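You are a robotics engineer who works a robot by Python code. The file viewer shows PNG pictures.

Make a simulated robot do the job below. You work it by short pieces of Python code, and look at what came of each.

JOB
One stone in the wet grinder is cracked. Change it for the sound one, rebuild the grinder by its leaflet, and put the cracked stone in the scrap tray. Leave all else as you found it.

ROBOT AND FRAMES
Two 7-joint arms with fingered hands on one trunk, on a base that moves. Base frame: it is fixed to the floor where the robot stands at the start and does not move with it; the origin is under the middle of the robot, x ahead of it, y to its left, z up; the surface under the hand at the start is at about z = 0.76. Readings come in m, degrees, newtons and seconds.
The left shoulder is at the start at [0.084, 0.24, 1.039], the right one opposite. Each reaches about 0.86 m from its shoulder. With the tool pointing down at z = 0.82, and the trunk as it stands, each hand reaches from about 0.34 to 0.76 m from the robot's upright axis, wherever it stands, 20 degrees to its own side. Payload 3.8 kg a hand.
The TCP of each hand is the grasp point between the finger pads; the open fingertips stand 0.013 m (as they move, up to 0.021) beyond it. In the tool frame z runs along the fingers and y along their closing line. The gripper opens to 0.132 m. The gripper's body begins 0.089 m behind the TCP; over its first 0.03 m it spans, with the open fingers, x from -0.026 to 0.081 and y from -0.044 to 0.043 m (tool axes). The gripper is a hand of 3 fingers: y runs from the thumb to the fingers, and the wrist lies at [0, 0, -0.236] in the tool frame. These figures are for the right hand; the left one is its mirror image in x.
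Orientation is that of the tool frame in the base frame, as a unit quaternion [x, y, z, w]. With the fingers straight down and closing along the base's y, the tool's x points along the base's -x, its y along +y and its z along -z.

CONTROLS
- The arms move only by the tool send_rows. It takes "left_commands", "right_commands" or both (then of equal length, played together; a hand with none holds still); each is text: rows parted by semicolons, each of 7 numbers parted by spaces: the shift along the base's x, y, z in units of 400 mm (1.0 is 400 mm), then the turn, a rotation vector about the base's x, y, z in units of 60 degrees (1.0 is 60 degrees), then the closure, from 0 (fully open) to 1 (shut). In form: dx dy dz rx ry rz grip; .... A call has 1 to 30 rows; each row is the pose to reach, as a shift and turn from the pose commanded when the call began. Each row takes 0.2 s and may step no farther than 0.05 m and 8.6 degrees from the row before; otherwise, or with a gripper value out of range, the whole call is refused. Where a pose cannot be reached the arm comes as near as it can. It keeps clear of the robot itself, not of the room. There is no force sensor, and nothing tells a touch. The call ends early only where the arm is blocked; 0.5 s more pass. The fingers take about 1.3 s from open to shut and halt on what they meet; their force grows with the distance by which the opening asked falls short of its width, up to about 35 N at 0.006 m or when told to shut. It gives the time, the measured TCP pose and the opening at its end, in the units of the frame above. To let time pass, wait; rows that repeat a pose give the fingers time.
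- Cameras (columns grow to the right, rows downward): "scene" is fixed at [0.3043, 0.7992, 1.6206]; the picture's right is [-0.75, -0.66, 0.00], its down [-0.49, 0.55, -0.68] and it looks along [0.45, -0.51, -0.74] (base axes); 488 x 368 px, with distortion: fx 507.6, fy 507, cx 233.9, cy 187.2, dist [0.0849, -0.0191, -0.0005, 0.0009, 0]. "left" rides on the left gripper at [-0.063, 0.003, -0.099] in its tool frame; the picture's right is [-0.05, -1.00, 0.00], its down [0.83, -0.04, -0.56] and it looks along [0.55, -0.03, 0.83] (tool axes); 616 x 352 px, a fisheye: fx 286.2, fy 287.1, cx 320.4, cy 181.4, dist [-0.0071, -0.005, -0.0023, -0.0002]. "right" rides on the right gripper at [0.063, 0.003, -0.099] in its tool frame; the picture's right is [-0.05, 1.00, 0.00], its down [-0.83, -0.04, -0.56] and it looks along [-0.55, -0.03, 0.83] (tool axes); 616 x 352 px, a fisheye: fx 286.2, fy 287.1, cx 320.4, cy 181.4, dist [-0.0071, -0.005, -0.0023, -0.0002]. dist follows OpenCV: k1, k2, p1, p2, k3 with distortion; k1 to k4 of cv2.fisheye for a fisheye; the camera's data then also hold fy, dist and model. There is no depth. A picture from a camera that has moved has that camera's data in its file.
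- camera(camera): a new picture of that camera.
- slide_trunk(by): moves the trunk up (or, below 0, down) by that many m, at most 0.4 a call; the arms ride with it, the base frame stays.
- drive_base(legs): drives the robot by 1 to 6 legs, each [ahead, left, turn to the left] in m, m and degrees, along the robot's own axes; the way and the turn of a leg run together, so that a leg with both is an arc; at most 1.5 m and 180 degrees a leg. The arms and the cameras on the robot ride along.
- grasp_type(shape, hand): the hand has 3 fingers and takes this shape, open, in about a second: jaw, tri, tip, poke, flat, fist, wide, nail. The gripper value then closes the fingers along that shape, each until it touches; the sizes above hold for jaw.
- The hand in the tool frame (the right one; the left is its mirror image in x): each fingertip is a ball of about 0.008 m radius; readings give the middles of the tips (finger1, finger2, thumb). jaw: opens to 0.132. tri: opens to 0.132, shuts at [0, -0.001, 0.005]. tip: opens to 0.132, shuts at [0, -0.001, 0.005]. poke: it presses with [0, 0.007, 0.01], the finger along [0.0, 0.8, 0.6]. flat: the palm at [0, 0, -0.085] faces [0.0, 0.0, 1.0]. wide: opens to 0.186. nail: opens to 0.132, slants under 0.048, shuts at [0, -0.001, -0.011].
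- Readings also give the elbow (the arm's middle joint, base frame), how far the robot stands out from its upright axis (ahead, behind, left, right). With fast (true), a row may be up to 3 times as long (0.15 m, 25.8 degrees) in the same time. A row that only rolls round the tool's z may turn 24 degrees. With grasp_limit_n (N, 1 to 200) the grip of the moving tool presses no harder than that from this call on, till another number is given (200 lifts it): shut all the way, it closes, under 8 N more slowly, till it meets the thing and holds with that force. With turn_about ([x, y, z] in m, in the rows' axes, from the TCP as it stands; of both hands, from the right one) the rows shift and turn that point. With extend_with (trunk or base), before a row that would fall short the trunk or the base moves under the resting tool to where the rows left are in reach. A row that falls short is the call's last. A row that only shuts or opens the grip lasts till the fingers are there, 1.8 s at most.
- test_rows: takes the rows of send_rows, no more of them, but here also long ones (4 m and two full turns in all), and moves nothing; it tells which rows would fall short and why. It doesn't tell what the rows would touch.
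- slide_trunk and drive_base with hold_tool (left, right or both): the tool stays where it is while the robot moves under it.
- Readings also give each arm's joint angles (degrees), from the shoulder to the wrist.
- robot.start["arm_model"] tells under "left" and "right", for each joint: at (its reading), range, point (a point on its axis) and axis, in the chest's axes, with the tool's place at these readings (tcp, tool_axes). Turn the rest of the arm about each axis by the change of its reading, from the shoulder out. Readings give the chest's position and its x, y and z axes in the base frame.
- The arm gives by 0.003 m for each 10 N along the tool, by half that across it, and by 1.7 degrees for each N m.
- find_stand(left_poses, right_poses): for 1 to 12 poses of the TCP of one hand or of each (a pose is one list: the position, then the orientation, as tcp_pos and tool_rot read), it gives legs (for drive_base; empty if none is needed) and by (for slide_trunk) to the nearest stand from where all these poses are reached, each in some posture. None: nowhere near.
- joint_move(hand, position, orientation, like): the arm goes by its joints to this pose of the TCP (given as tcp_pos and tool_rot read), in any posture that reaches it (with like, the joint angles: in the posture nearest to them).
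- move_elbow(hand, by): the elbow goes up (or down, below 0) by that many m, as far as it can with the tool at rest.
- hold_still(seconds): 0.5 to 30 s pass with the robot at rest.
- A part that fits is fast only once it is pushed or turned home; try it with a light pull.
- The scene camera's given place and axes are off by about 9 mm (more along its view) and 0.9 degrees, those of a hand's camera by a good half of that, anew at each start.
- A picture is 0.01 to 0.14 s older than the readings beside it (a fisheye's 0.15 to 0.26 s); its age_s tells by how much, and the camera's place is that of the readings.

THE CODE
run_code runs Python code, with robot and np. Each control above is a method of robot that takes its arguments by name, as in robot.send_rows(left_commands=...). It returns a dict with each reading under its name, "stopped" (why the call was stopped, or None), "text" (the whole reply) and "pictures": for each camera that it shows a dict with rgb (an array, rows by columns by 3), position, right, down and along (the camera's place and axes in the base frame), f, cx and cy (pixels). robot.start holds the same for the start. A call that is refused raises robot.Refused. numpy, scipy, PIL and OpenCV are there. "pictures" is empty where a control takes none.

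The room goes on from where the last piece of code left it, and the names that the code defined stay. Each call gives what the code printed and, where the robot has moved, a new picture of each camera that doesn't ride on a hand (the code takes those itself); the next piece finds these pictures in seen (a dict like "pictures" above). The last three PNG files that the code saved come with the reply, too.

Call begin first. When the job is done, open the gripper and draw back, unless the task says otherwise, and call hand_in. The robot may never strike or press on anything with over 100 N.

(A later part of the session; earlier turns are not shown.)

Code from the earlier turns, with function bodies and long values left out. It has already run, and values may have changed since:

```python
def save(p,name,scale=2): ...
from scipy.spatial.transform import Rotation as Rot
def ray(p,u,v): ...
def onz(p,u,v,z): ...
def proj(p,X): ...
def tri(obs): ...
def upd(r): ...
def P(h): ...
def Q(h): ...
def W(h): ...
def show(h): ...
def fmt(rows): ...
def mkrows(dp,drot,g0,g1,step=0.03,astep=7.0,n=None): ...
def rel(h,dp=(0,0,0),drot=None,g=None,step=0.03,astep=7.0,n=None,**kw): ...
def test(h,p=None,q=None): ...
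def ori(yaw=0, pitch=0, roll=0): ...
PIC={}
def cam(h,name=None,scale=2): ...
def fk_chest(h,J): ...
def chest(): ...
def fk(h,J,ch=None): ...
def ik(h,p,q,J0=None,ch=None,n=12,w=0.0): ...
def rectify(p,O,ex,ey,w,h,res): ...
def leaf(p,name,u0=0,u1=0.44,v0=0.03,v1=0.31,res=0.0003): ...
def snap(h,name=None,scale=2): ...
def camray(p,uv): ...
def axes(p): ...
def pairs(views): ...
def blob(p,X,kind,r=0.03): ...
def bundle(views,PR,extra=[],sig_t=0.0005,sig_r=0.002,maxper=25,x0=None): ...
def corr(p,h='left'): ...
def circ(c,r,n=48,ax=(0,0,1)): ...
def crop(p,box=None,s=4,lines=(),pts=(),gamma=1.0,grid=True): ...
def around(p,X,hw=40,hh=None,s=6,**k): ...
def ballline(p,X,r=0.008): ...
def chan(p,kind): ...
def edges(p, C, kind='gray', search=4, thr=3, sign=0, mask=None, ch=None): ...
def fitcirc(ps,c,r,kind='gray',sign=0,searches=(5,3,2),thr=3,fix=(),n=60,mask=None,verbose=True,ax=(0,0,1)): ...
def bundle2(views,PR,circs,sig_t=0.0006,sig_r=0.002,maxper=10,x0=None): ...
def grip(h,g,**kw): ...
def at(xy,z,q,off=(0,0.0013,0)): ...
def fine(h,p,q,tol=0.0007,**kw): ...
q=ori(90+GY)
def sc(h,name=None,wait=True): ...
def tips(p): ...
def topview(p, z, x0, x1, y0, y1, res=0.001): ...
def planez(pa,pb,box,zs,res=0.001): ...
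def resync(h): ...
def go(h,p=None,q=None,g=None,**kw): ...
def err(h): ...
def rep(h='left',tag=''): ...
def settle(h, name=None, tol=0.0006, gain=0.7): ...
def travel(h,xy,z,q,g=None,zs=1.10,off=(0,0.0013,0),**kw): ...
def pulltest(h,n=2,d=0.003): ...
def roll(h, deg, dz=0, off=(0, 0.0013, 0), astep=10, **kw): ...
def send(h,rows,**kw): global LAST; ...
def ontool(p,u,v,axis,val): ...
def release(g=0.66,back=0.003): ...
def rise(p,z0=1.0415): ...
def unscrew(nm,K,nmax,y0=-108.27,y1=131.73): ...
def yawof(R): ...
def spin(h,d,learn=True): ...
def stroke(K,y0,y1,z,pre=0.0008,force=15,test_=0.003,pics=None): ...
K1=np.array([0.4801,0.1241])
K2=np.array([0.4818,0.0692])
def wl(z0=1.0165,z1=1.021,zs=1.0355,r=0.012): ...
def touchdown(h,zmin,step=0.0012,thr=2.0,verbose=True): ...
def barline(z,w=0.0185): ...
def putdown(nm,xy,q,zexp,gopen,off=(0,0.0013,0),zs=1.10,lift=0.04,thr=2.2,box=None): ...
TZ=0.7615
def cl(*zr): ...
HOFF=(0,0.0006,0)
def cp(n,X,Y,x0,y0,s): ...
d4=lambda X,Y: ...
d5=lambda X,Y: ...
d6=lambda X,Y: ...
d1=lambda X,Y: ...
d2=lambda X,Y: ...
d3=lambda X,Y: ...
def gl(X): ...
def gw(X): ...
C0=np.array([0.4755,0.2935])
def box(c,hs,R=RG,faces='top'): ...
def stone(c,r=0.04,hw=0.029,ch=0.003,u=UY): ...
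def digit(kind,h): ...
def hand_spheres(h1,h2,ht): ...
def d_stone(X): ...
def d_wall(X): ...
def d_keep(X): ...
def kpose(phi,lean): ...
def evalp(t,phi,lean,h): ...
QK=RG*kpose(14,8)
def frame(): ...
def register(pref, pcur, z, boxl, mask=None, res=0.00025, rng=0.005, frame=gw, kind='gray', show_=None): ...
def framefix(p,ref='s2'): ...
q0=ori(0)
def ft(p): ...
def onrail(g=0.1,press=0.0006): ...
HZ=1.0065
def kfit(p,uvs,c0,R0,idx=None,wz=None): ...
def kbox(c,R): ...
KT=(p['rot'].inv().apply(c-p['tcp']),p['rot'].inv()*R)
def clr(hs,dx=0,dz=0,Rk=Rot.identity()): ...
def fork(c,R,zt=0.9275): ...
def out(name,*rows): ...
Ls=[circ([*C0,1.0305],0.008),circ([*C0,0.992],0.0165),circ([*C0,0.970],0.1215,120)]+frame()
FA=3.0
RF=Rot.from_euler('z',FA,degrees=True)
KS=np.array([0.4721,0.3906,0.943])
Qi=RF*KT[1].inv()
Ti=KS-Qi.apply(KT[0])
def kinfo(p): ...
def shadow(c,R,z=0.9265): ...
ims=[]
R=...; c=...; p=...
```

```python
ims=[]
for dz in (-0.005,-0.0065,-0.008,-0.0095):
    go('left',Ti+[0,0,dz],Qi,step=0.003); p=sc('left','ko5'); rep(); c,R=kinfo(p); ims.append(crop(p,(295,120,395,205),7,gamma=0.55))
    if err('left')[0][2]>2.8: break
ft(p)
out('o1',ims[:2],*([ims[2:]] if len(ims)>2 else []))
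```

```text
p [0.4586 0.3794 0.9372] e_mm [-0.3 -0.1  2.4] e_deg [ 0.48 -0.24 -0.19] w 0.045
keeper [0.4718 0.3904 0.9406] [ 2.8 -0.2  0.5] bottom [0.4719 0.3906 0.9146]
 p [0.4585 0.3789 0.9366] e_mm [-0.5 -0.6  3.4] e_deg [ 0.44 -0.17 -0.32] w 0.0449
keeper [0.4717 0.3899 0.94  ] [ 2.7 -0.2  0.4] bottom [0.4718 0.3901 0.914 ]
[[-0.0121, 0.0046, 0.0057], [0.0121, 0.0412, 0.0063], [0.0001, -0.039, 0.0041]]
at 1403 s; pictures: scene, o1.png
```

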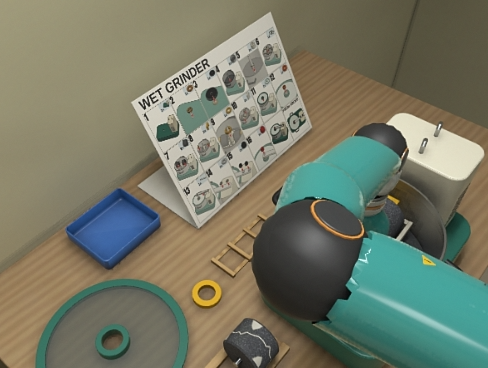

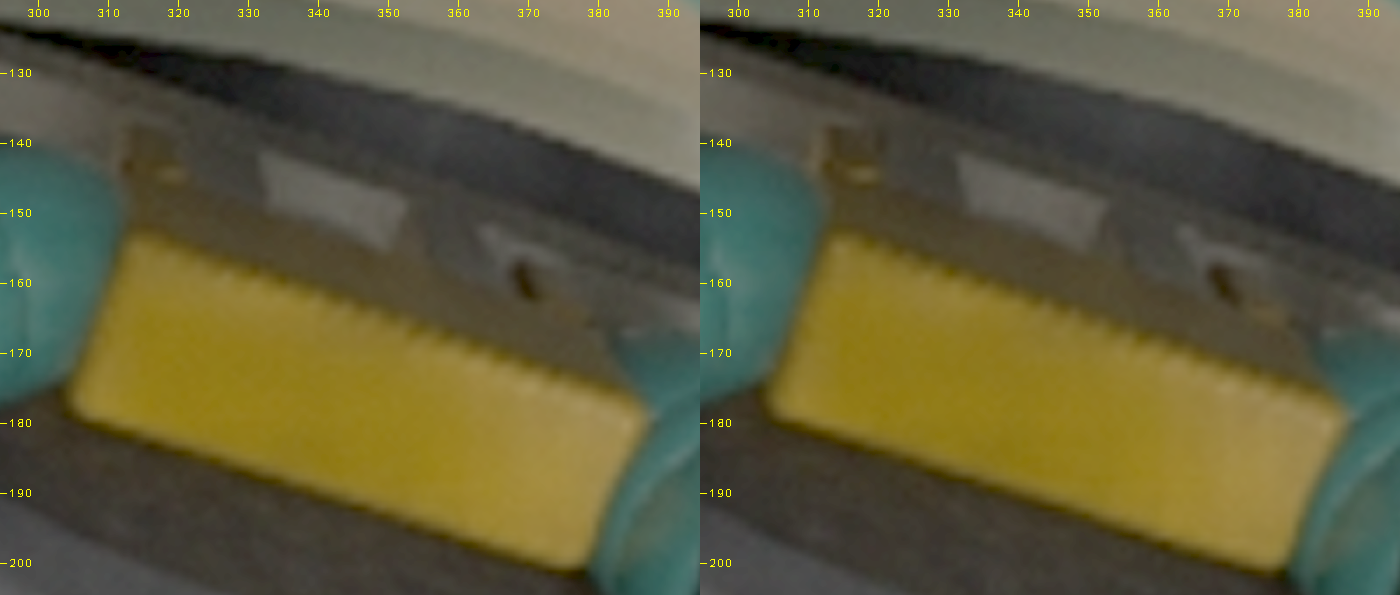

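```python
ims=[]
for dz in (-0.008,-0.003,-0.0015,0.0):
    go('left',Ti+[0,0,dz],Qi,step=0.003); p=sc('left','ko6'); rep(); c,R=kinfo(p); ims.append(crop(p,(295,120,395,205),7,gamma=0.55))
ft(p)
out('o1',ims[:2],*([ims[2:]] if len(ims)>2 else []))
```

```text
p [0.4589 0.3783 0.9358] e_mm [-0.  -1.2  4. ] e_deg [ 0.48 -0.16 -0.22] w 0.045
keeper [0.4721 0.3893 0.9392] [ 2.8 -0.2  0.5] bottom [0.4722 0.3896 0.9132]
 p [0.4585 0.3784 0.9372] e_mm [-0.4 -1.1  0.4] e_deg [ 0.26 -0.09 -0.18] w 0.0449
keeper [0.4718 0.3894 0.9405] [ 2.8 -0.1  0.3] bottom [0.4718 0.3895 0.9145]
 p [0.46   0.3785 0.9378] e_mm [ 1.1 -1.1 -0.5] e_deg [ 0.29 -0.07 -0.16] w 0.0443
keeper [0.4732 0.3895 0.9411] [ 2.8 -0.1  0.3] bottom [0.4733 0.3896 0.9151]
 p [0.4594 0.3786 0.939 ] e_mm [ 0.4 -0.9 -0.8] e_deg [ 0.28 -0.1  -0.13] w 0.0443
keeper [0.4726 0.3897 0.9423] [ 2.9 -0.1  0.3] bottom [0.4726 0.3898 0.9163]
[[-0.0121, 0.0045, 0.0048], [0.0121, 0.0412, 0.0063], [0.0001, -0.039, 0.0041]]
at 1407 s; pictures: scene, o1.png
```

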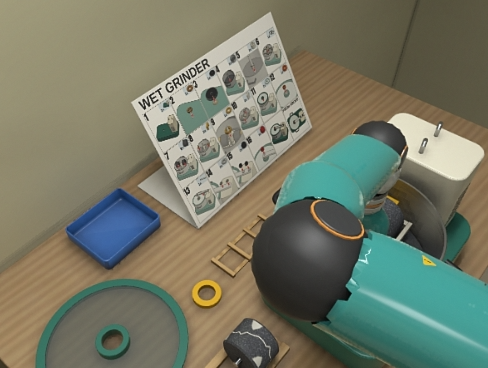

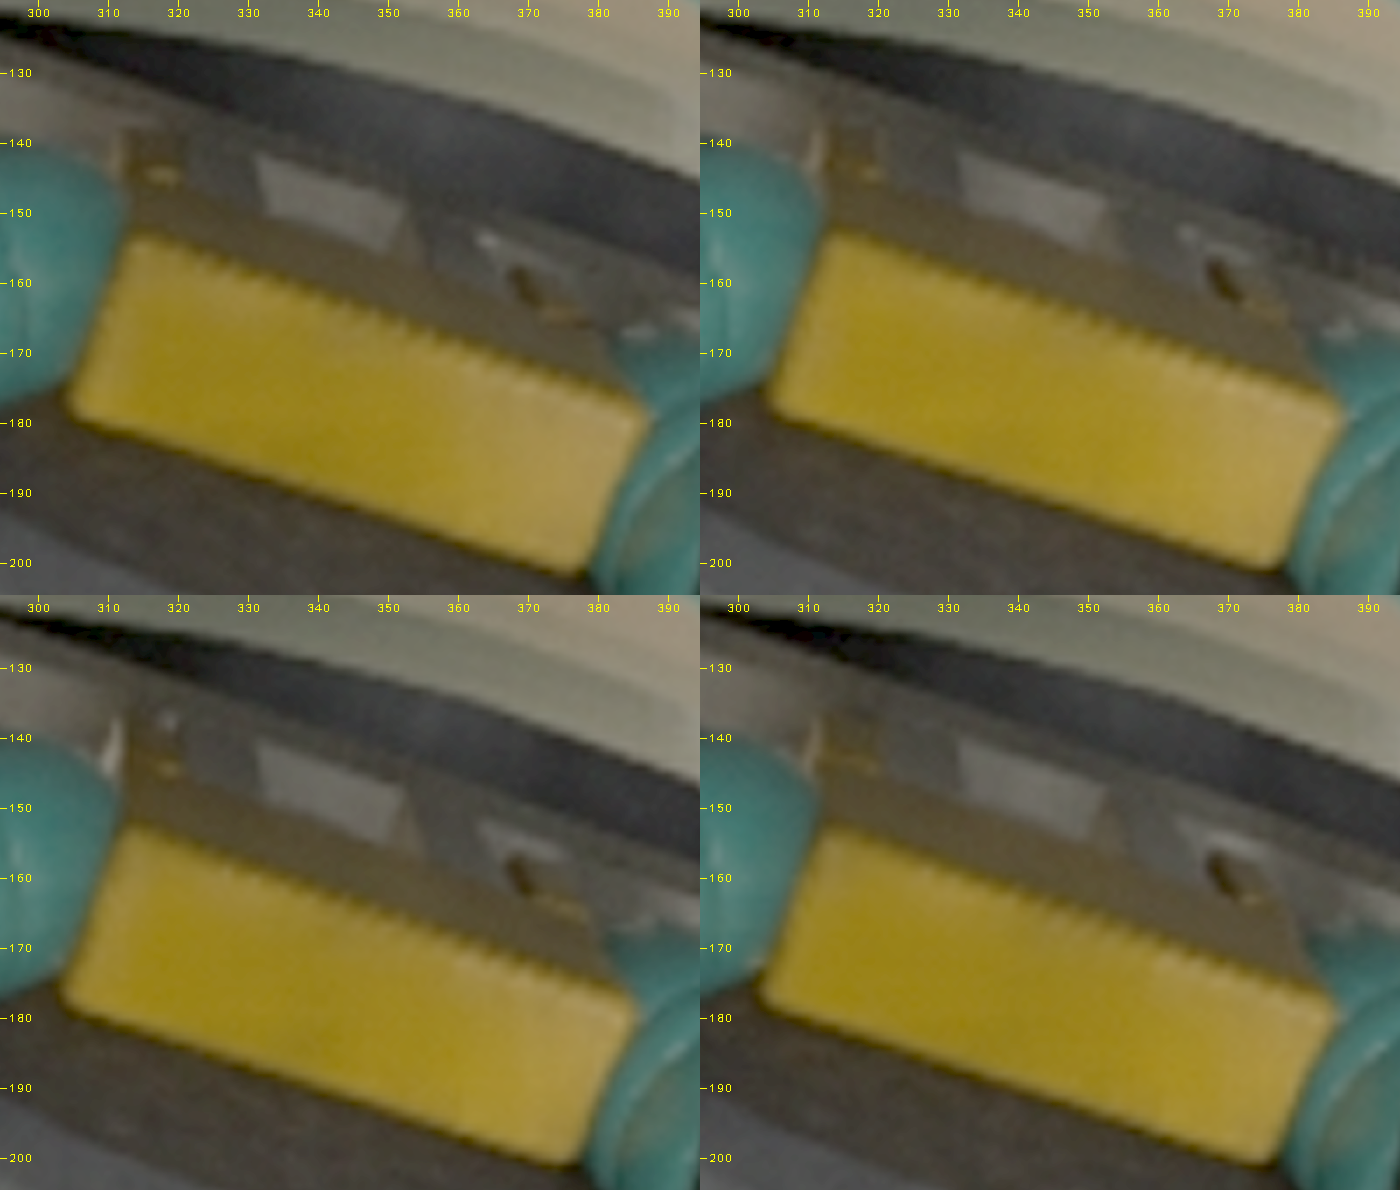

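```python
go('left',Ti+[0,0,-0.007],Qi,step=0.003); p=sc('left'); rep()
go('left',Ti+[0,0,-0.003],Qi,step=0.003); p=sc('left'); rep()
grip('left',0.42); p=sc('left','ko7'); rep(); ft(p); a=crop(p,(200,100,440,230),4,gamma=0.55)
out('o1',a)
```

```text
p [0.459  0.3782 0.936 ] e_mm [ 0.1 -1.3  3.2] e_deg [ 0.42 -0.2  -0.2 ] w 0.0443
 p [0.4598 0.3786 0.9378] e_mm [ 0.9 -0.9  1. ] e_deg [0.1  0.   0.18] w 0.0443
 p [0.4598 0.3785 0.9378] e_mm [ 0.9 -1.   1. ] e_deg [0.1  0.   0.18] w 0.0795
[[-0.0117, 0.0458, 0.0052], [0.0119, 0.047, 0.0051], [0.0, -0.0463, 0.0039]]
at 1412 s; pictures: scene, o1.png
```

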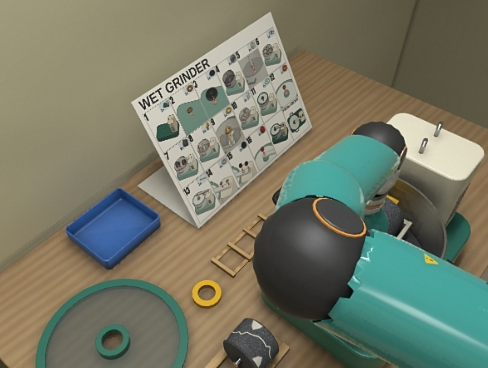

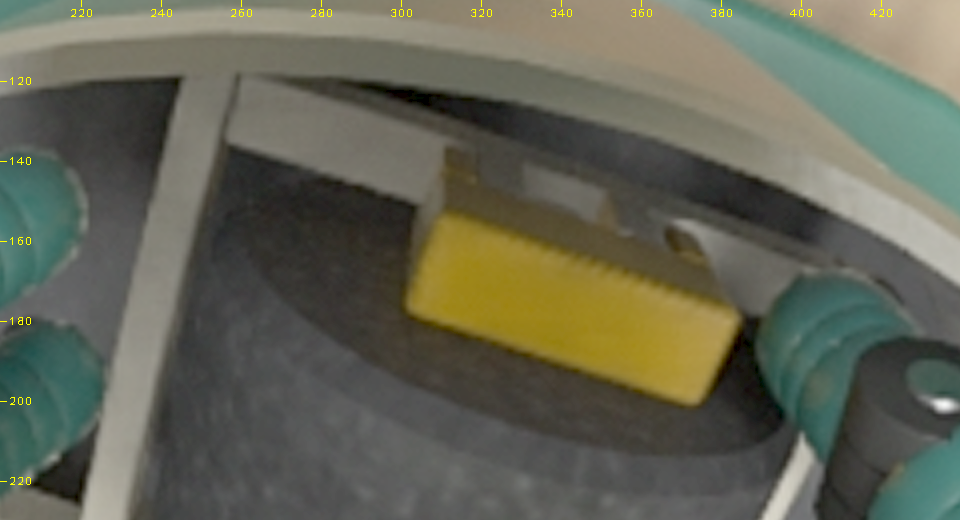

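```python
rel('left',(0,0,0.04),step=0.008)
go('left',PIC['kp0']['tcp']+[-0.0015,0,0],Rot.from_euler('z',1.3,degrees=True)*QK,g=0.5); pa=settle('left','kf0'); rep()
rel('left',(0,0,0.06)); 
go('left',PIC['s0']['tcp']+[0,0,0.07],q); pb=settle('left','kf1'); rep()
out('o1',[crop(PIC['kp0'],(250,80,400,190),5,gamma=0.6),crop(pa,(250,80,400,190),5,gamma=0.6)],crop(pb,(140,10,480,290),3,gamma=0.7,lines=Ls))
for n in ['d1','d2','d3','d4','d5','d6','e1','e2','br0','br1','br2','br3']: print(n,PIC[n]['tcp'].round(4),round(yawof(PIC[n]['rot']),1),PIC[n]['rot'].apply([0,0,1]).round(2))
```

```text
p [0.4605 0.3822 0.9767] e_mm [-0.3 -0.6  0.6] e_deg [0.01 0.29 0.04] w 0.0592
 p [0.4713 0.3528 1.0554] e_mm [-1.3  0.1  0.2] e_deg [0.11 0.31 0.05] w 0.0657
d1 [0.474  0.3799 1.0697] 91.8 [-0. -0. -1.]
d2 [0.4744 0.3002 1.0708] 1.9 [-0.  0. -1.]
d3 [0.4737 0.2691 1.0701] -88.5 [-0.  0. -1.]
d4 [0.4743 0.3846 1.0456] 1.7 [ 0. -0. -1.]
d5 [0.4765 0.4187 1.    ] 91.5 [ 0.  0. -1.]
d6 [0.4752 0.3778 1.0012] 91.6 [ 0.  0. -1.]
e1 [0.5302 0.2939 0.9908] 1.7 [ 0. -0. -1.]
e2 [0.5061 0.3908 0.9953] 1.7 [ 0. -0. -1.]
br0 [0.4751 0.2929 0.9398] 91.6 [ 0.  0. -1.]
br1 [0.4769 0.2935 0.9393] 91.7 [ 0.01  0.   -1.  ]
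br2 [0.4759 0.2937 1.013 ] 91.7 [ 0.  0. -1.]
br3 [0.4762 0.2934 1.0745] 91.7 [ 0.  0. -1.]
at 1418 s; pictures: scene, o1.png
```

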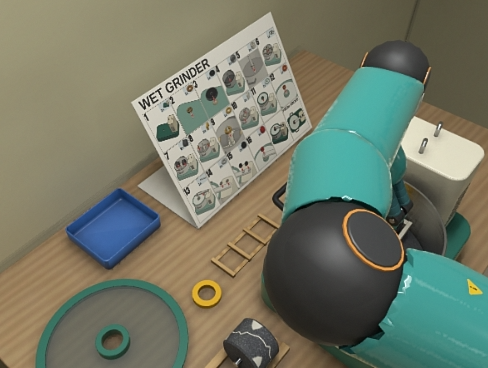

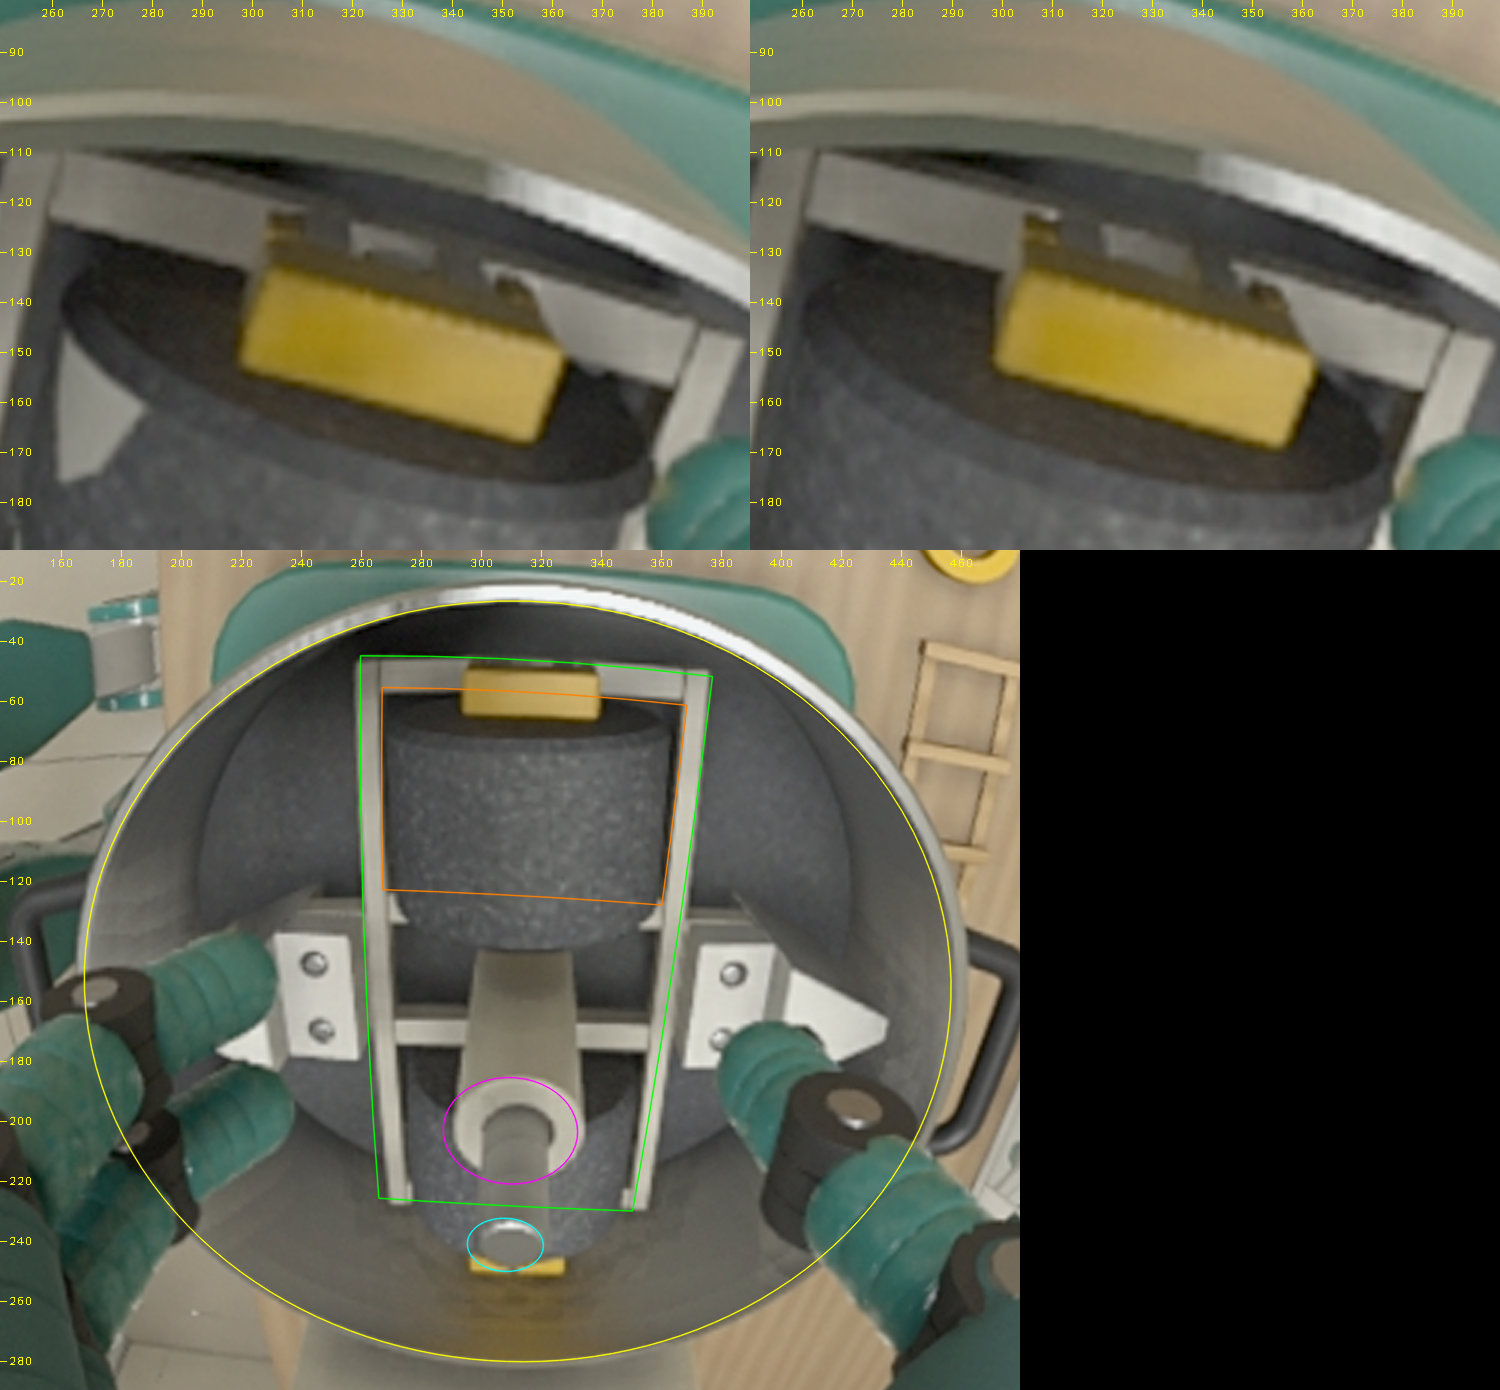

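```python
go('left',at(C0,1.075,q,HOFF),q,g=0.3); pa=settle('left','c10'); rep()
go('left',at(C0,1.05,q,HOFF),q); pb=settle('left','c11'); rep()
go('left',at(C0,1.05,q0,HOFF),q0); pc=settle('left','c12'); rep()
go('left',at(C0,1.075,q,HOFF),q)
L_=[circ([*C0,1.0305],0.008),circ([*C0,0.992],0.0165),circ([*C0,0.992],0.0095)]
out('o1',[around(p_,[*C0,1.01],40,55,s=6,lines=L_,gamma=0.8) for p_ in(pa,pb,pc)],[around(PIC[n],[*C0,1.01],40,55,s=6,lines=L_,gamma=0.8) for n in('br3','d2','sp6')])
```

```text
 p [0.477  0.2933 1.0756] e_mm [ 0.9 -0.2  0.6] e_deg [0.04 0.32 0.05] w 0.0926
 p [0.4769 0.2933 1.0496] e_mm [ 0.8 -0.2 -0.4] e_deg [0.07 0.3  0.07] w 0.0927
 p [0.4758 0.292  1.0509] e_mm [ 0.3 -0.9  0.9] e_deg [-0.24  0.01 -0.25] w 0.0927
at 1429 s; pictures: scene, o1.png
```

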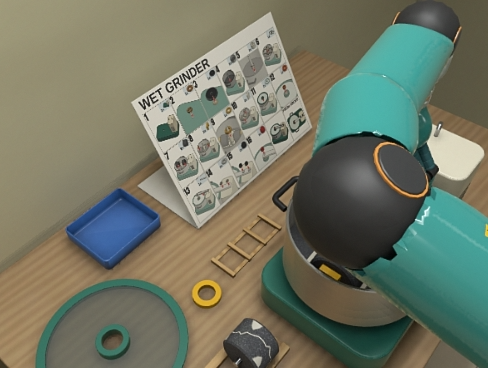

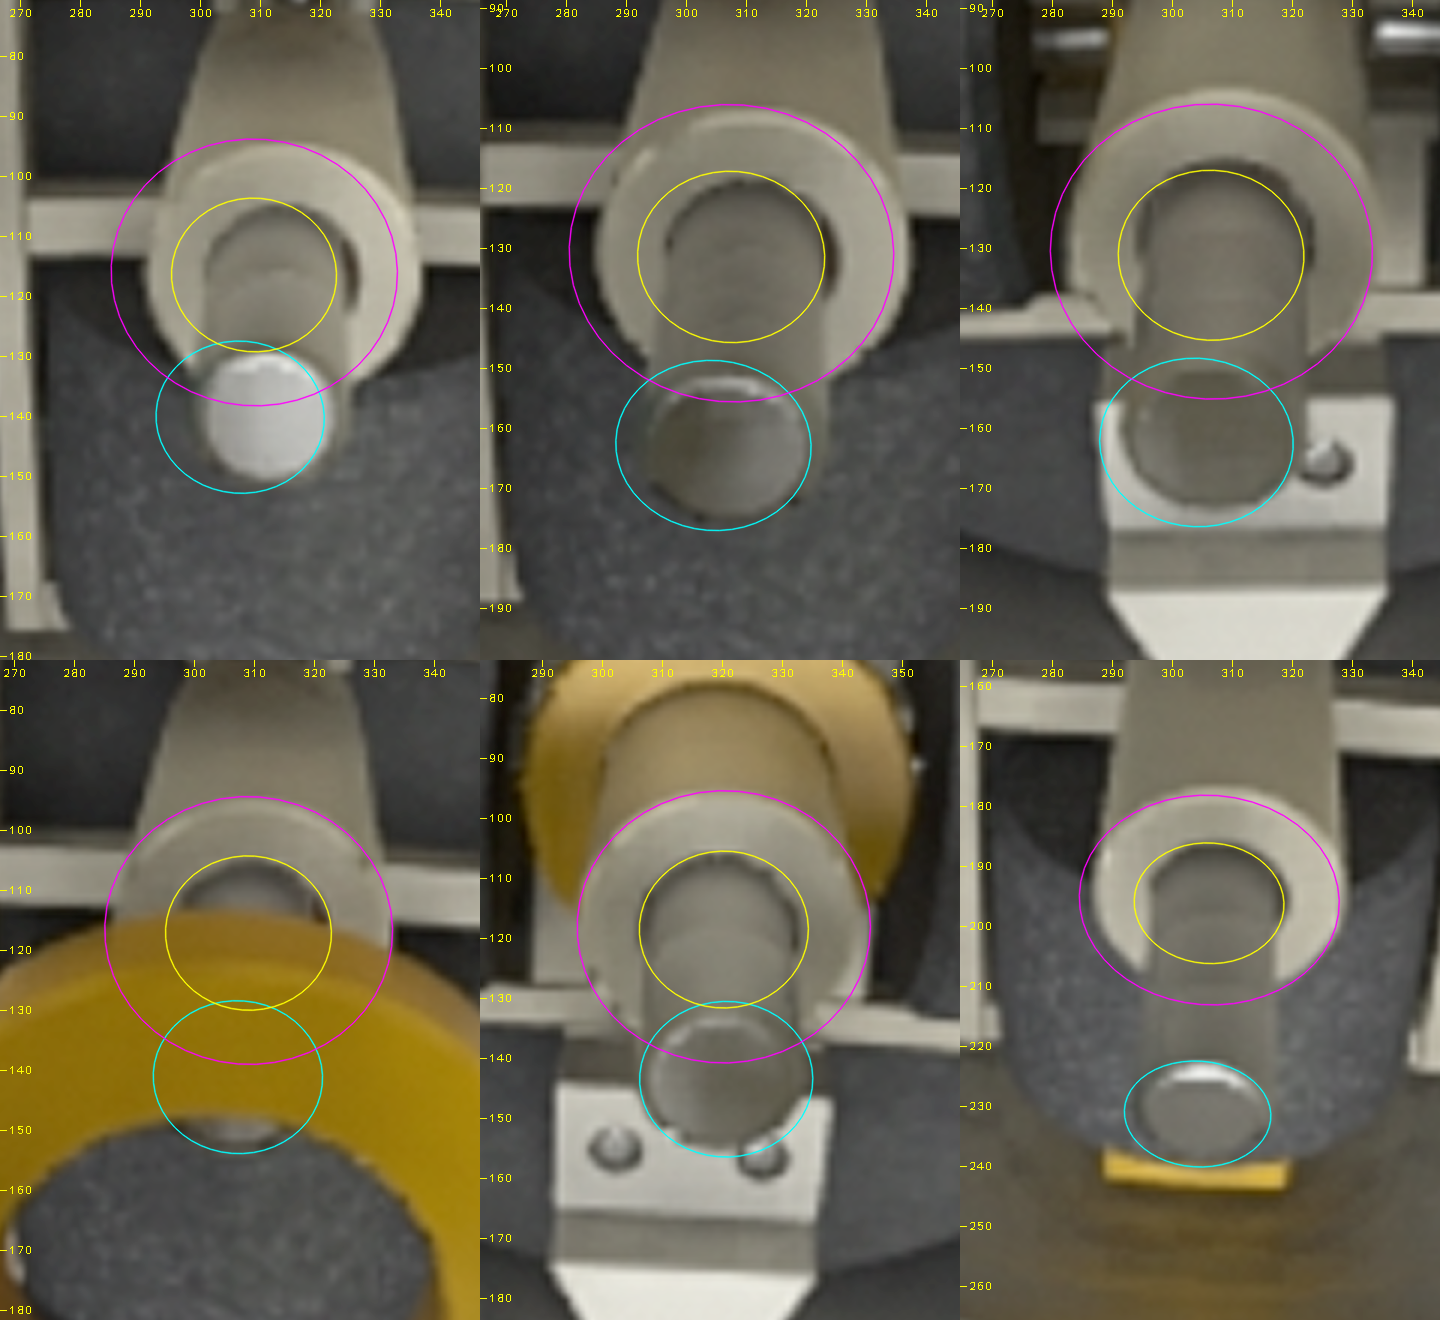

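```python
for n in ['d1','br3','s0','sp6','sh0','sh1','sh2','hs0','kf1','c10','c11','c12','d2']:
    p_=PIC[n]
    o=[]
    for (z,r) in((0.992,0.0162),(0.970,0.1215)):
        try:
            x,E=fitcirc([p_],[*C0,z],r,fix=(2,),searches=(6,4,2),n=90,verbose=False); o.append(((x[:2]-C0)*1000).round(1).tolist()+[round(x[3]*1000,1),len(E[0])])
        except Exception as e: o.append(str(e)[:20])
    print(n,o)
SLs=[circ([*K,z],0.004) for K in (K1,K2) for z in(HZ,1.0355)]
out('o1',[around(PIC[n],[0.481,0.1,1.02],30,35,s=6,lines=SLs) for n in('sp6','hs0','kf1','c10')])
out('o2',[crop(PIC[n],(100,0,520,200),2,gamma=0.7,lines=[circ([*C0,0.970],0.1215,120)]) for n in('sp6','kf1')],[crop(PIC[n],(100,0,520,200),2,gamma=0.7,lines=[circ([*C0,0.970],0.1215,120)]) for n in('br3','c10')])
```

```text
d1 [[0.1, 1.4, np.float64(16.0), 77], [0.1, -1.1, np.float64(122.5), 76]]
br3 [[0.3, 0.2, np.float64(16.1), 45], [-0.6, -0.7, np.float64(121.9), 46]]
s0 [[1.2, 2.6, np.float64(15.8), 76], [0.8, 0.2, np.float64(121.6), 55]]
sp6 [[1.2, 1.7, np.float64(15.9), 81], [0.6, -1.3, np.float64(122.3), 69]]
sh0 [[1.7, 1.8, np.float64(15.9), 70], [-0.9, 0.4, np.float64(123.0), 51]]
sh1 [[1.7, 2.1, np.float64(17.2), 52], [-0.4, 0.2, np.float64(123.0), 45]]
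sh2 [[1.8, 1.2, np.float64(15.8), 70], [1.4, 0.1, np.float64(121.3), 44]]
hs0 [[1.5, 0.5, np.float64(15.9), 80], [0.9, -0.5, np.float64(121.5), 49]]
kf1 [[2.1, 0.9, np.float64(16.0), 76], [1.3, -0.1, np.float64(121.8), 65]]
c10 [[3.4, 0.4, np.float64(15.9), 75], [1.1, -1.3, np.float64(123.0), 49]]
c11 [[2.2, 0.3, np.float64(15.8), 83], [-0.2, -1.3, np.float64(123.3), 49]]
c12 [[2.2, -1.3, np.float64(15.9), 81], [-0.0, -3.1, np.float64(123.8), 50]]
d2 [[-0.2, 0.1, np.float64(16.5), 63], [0.0, 0.5, np.float64(121.6), 51]]
at 1429 s; pictures: o1.png, o2.png
```

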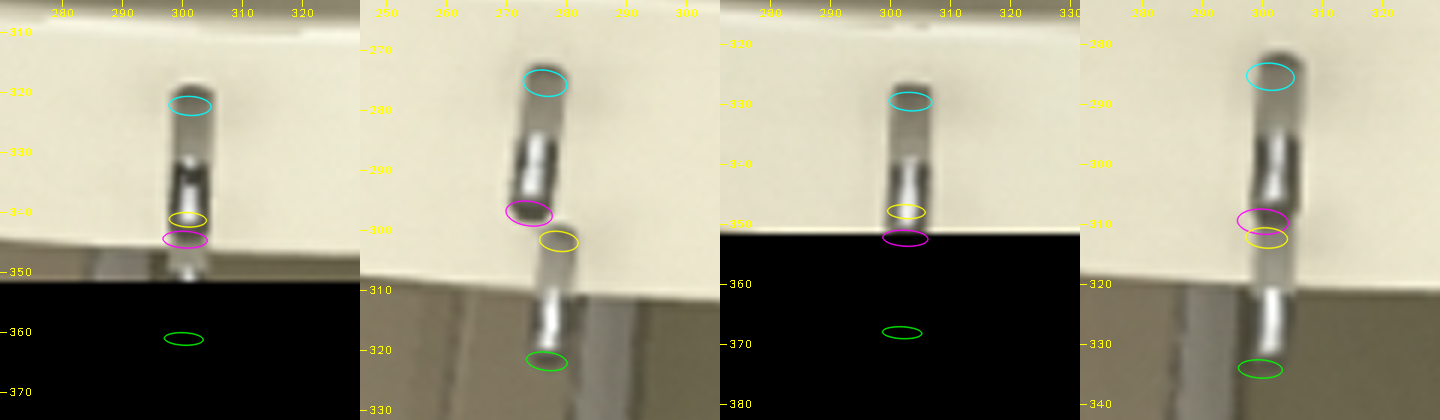

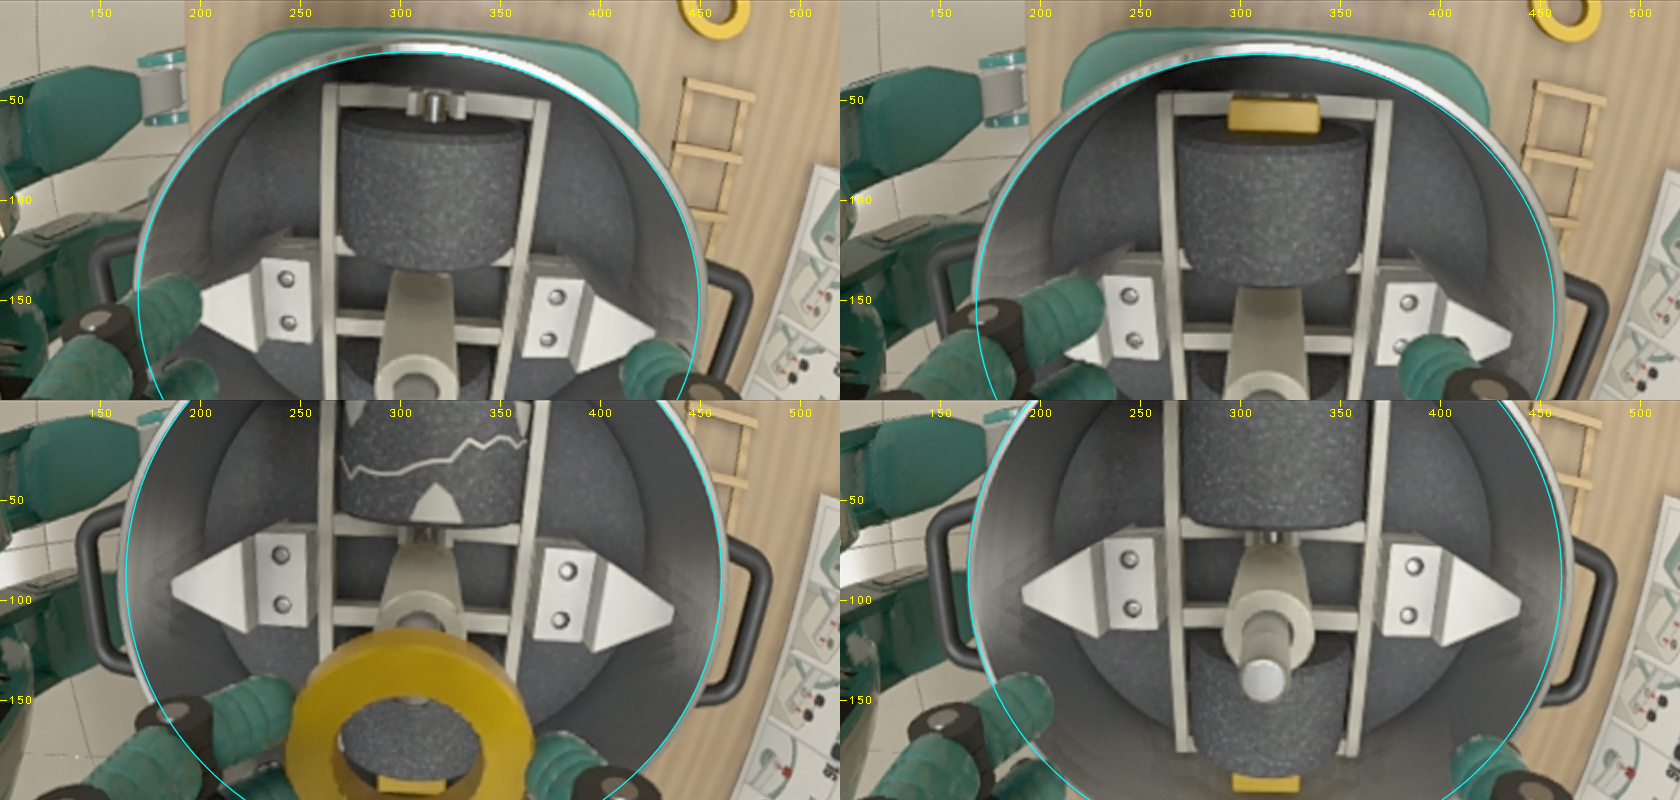

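```python
C1=np.array(C0)+[0.0023,-0.0003]
travel('left',(0.665,0.480),0.83,q,g=0.43,zs=1.075,off=HOFF); p=settle('left','bq0'); rep()
x,E=fitcirc([p],[0.665,0.480,TZ+0.010],0.028,fix=(2,),kind='gray')
x2,E=fitcirc([p],[0.665,0.480,TZ+0.010],0.018,fix=(2,),kind='gray')
out('o1',[around(p,[0.665,0.48,0.77],70,s=5,lines=[circ(x[:3],x[3]),circ(x2[:3],x2[3])]),crop(PIC['br1'],(220,80,400,240),4),crop(PIC['br0'],(220,80,400,240),4)])
```

```text
p [0.6667 0.4811 0.8292] e_mm [ 1.1  1.1 -0.8] e_deg [ 0.13 -0.06 -0.14] w 0.0748
circle [0.6654 0.4802 0.7715 0.0276] n [61] med 0.26
circle [0.6654 0.4797 0.7715 0.0169] n [61] med 0.12
at 1435 s; pictures: scene
```

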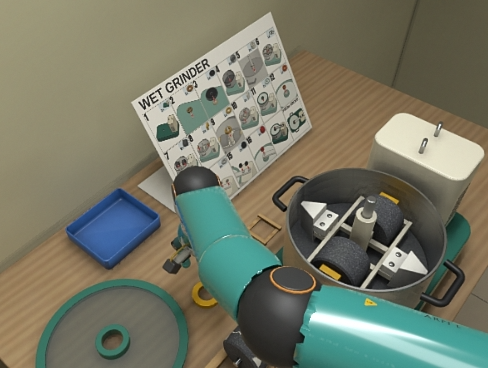

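```python
import os
print(os.getcwd(), os.path.getmtime('o1.png'), os.path.getsize('o1.png'))
out('b1',[around(p,[0.665,0.48,0.77],70,s=4,lines=[circ(x[:3],x[3]),circ(x2[:3],x2[3])]),crop(PIC['br1'],(220,80,400,240),3),crop(PIC['br0'],(220,80,400,240),3)])
```

```text
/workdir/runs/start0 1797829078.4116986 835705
at 1435 s; pictures: b1.png
```

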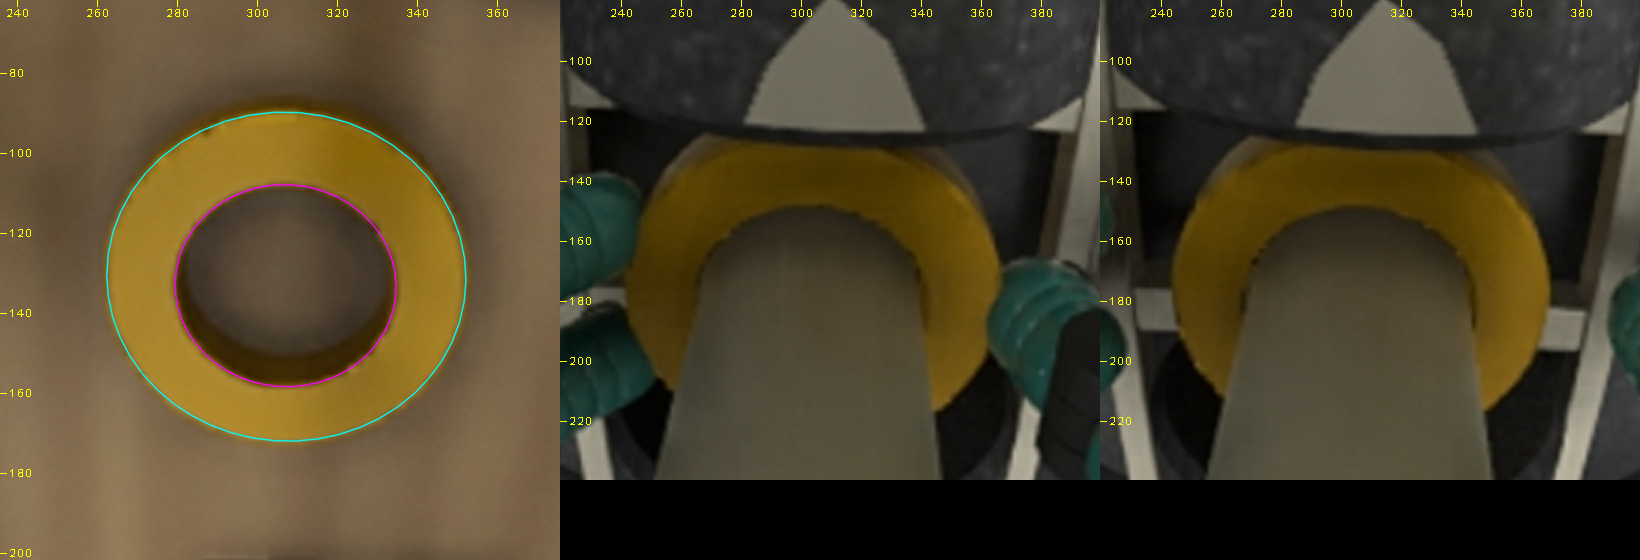

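```python
BR=(0.6654,0.480)
go('left',at(BR,0.785,q,HOFF),q,step=0.015); settle('left'); go('left',at(BR,0.7752,q,HOFF),q,step=0.005); p=sc('left','bq1'); rep(); a=crop(p,(220,100,400,240),4)
grip('left',1.0,grasp_limit_n=10); p=sc('left','bq2'); rep(); ft(p)
rel('left',(0,0,0.03),step=0.008); p=sc('left','bq3'); rep(); ft(p)
def inhand(p,ctool,r,kind='gray',**k):
    # circle parallel to the tool's xy plane; returns its centre in the tool frame
    X=p['tcp']+p['rot'].apply(ctool); x,E=fitcirc([p],X,r,kind=kind,ax=tuple(-p['rot'].apply([0,0,1])),**k); return p['rot'].inv().apply(x[:3]-p['tcp']),x
o1,x1=inhand(p,[0,0.0006,0.004],0.028,fix=(3,)); o2,x2=inhand(p,[0,0.0006,0.004],0.017,fix=(3,)); print(o1,o2)
out('b1',[a,crop(p,(220,100,400,240),4,lines=[circ(x1[:3],x1[3]),circ(x2[:3],x2[3])])])
```

```text
p [0.6655 0.4811 0.7766] e_mm [-0.5  1.1  1.4] e_deg [ 0.12 -0.09 -0.18] w 0.0748
 p [0.6655 0.4812 0.7769] e_mm [-0.5  1.2  1.7] e_deg [ 0.12 -0.09 -0.17] w 0.0482
[[-0.0116, 0.0316, 0.0042], [0.0121, 0.0331, 0.0068], [-0.0003, -0.034, 0.0038]]
 p [0.6665 0.4818 0.8061] e_mm [0.5 1.7 0.9] e_deg [ 0.12 -0.1  -0.13] w 0.048
[[-0.0116, 0.0316, 0.0042], [0.0125, 0.033, 0.0052], [-0.0003, -0.034, 0.0038]]
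circle [0.6659 0.4799 0.8019 0.028 ] n [45] med 0.11
circle [0.6658 0.4794 0.8017 0.017 ] n [61] med 0.26
[0.0019 0.0007 0.0042] [0.0023 0.0007 0.0044]
at 1442 s; pictures: scene, b1.png
```

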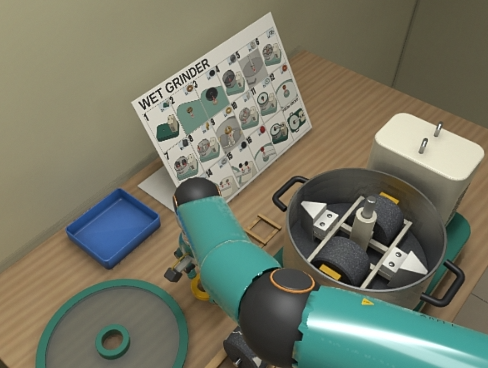

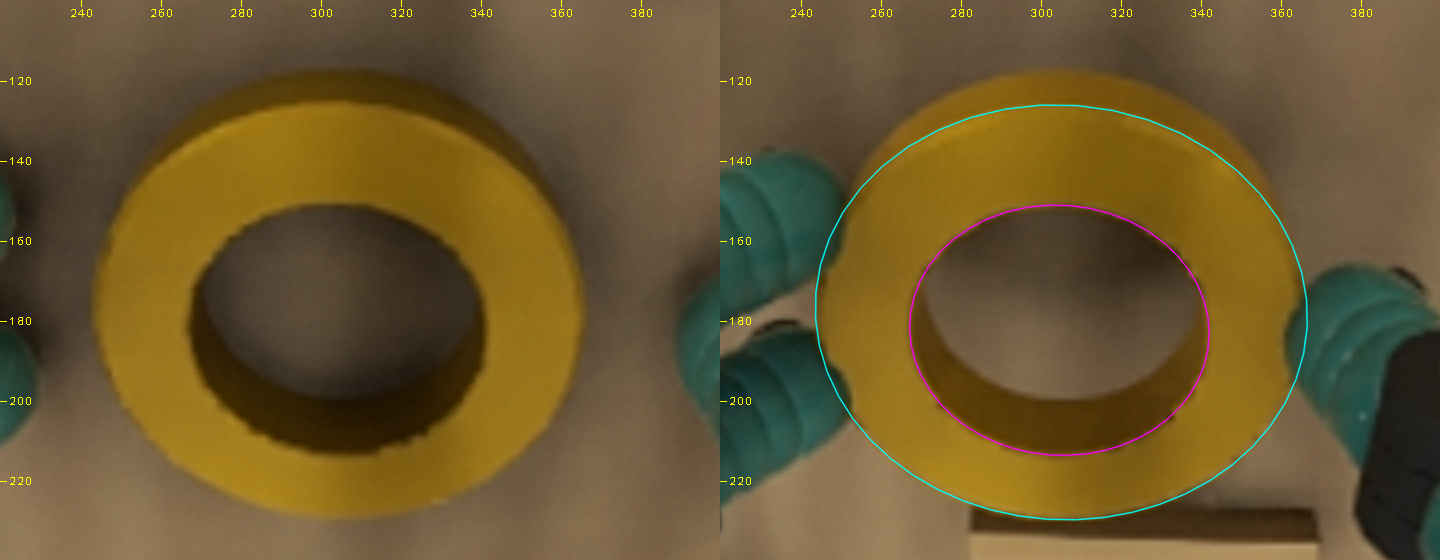

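```python
RO=np.array([0.0021,0.0007,0])
travel('left',C1,1.06,q,zs=1.08,off=RO,step=0.025); settle('left')
go('left',at(C1,1.03,q,RO),q,step=0.01); p=settle('left','bq4',tol=0.0003); rep(); ft(p)
def ringcheck(p,Cc=None):
    o,x=inhand(p,[0.0021,0.0007,0.0043],0.028,fix=(3,),verbose=False); print('ring',o.round(4),x[:3].round(4)); return x
x1=ringcheck(p)
Lt=[circ([*C1,0.992],0.016),circ([*C1,1.0305],0.007),circ([*x1[:2],0.992],0.017)]
a=crop(p,(230,90,390,240),5,lines=Lt,gamma=0.8)
go('left',at(C1,1.0125,q,RO),q,step=0.006); p=settle('left','bq5',tol=0.0003); rep(); x1=ringcheck(p)
Lt=[circ([*C1,0.992],0.016),circ([*C1,1.0305],0.007),circ([*x1[:2],0.992],0.017)]
out('b1',[a,crop(p,(230,90,390,240),5,lines=Lt,gamma=0.8)])
```

```text
p [0.4794 0.2963 1.0307] e_mm [1.  1.  0.7] e_deg [0.05 0.26 0.39] w 0.0478
[[-0.0116, 0.0316, 0.0042], [0.0125, 0.033, 0.0052], [-0.0003, -0.034, 0.0038]]
ring [0.0022 0.0005 0.0045] [0.479  0.2941 1.0262]
 p [0.4789 0.2947 1.0115] e_mm [ 0.4 -0.7 -1. ] e_deg [-0.39 -0.2  -0.2 ] w 0.0478
ring [0.0022 0.0006 0.0046] [0.4783 0.2924 1.007 ]
at 1455 s; pictures: scene, b1.png
```

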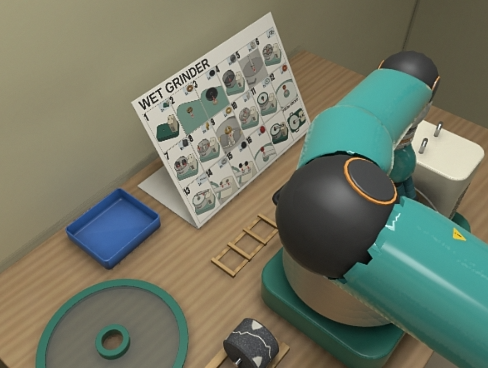

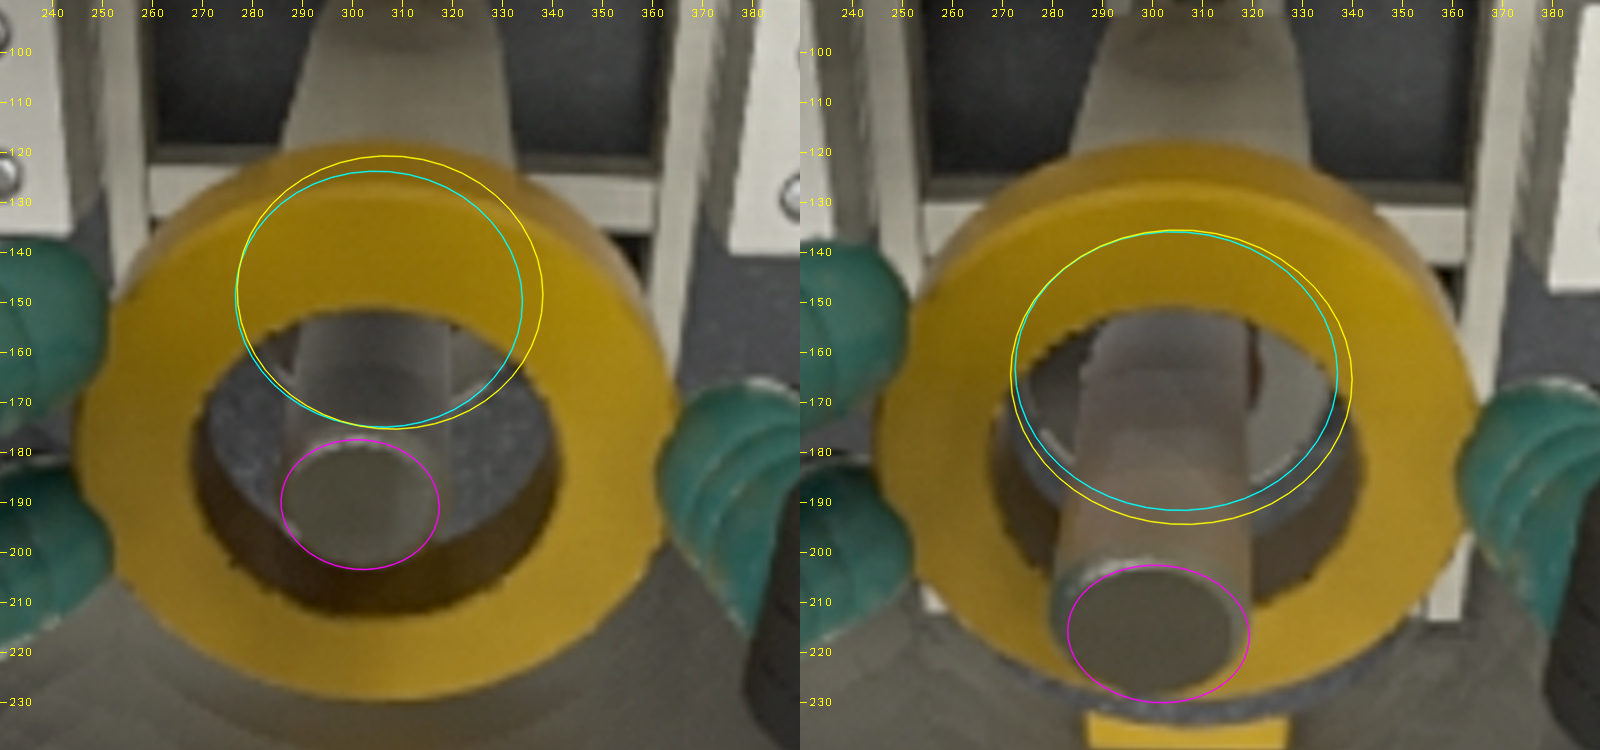

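```python
rel('left',(-0.0005,0.0012,-0.002)); p=sc('left'); rep(); ringcheck(p); ims=[crop(p,(230,90,390,240),3.3,gamma=0.8)]
for i in range(5):
    rel('left',(0,0,-0.002)); p=sc('left','bq6'); rep(); ringcheck(p); ims.append(crop(p,(230,90,390,240),3.3,gamma=0.8))
    if err('left')[0][2]>2.0: break
out('b1',ims[:3],*([ims[3:]] if len(ims)>3 else []))
```

```text
p [0.4781 0.2958 1.01  ] e_mm [ 0.2 -0.7 -0.5] e_deg [-0.36 -0.17 -0.22] w 0.0478
ring [0.0022 0.0005 0.0045] [0.4777 0.2936 1.0054]
 p [0.4777 0.2952 1.0082] e_mm [-0.3 -1.3 -0.3] e_deg [-0.31 -0.15 -0.23] w 0.0478
ring [0.0022 0.0005 0.0045] [0.4772 0.293  1.0037]
 p [0.4778 0.2959 1.0061] e_mm [-0.1 -0.7 -0.4] e_deg [-0.35 -0.17 -0.14] w 0.0478
ring [0.0019 0.0006 0.004 ] [0.4773 0.2939 1.0021]
 p [0.4777 0.2965 1.004 ] e_mm [-0.2  0.  -0.5] e_deg [-0.37 -0.17 -0.23] w 0.0478
ring [0.0019 0.0006 0.0038] [0.4771 0.2946 1.0002]
 p [0.4786 0.2962 1.0022] e_mm [ 0.6 -0.3 -0.3] e_deg [-0.35 -0.16 -0.25] w 0.0478
ring [0.0019 0.0005 0.004 ] [0.4781 0.2943 0.9982]
 p [0.4786 0.2967 1.0009] e_mm [0.7 0.2 0.4] e_deg [-0.36 -0.17 -0.25] w 0.0478
ring [0.002  0.0006 0.0041] [0.4781 0.2946 0.9967]
at 1461 s; pictures: scene, b1.png
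```

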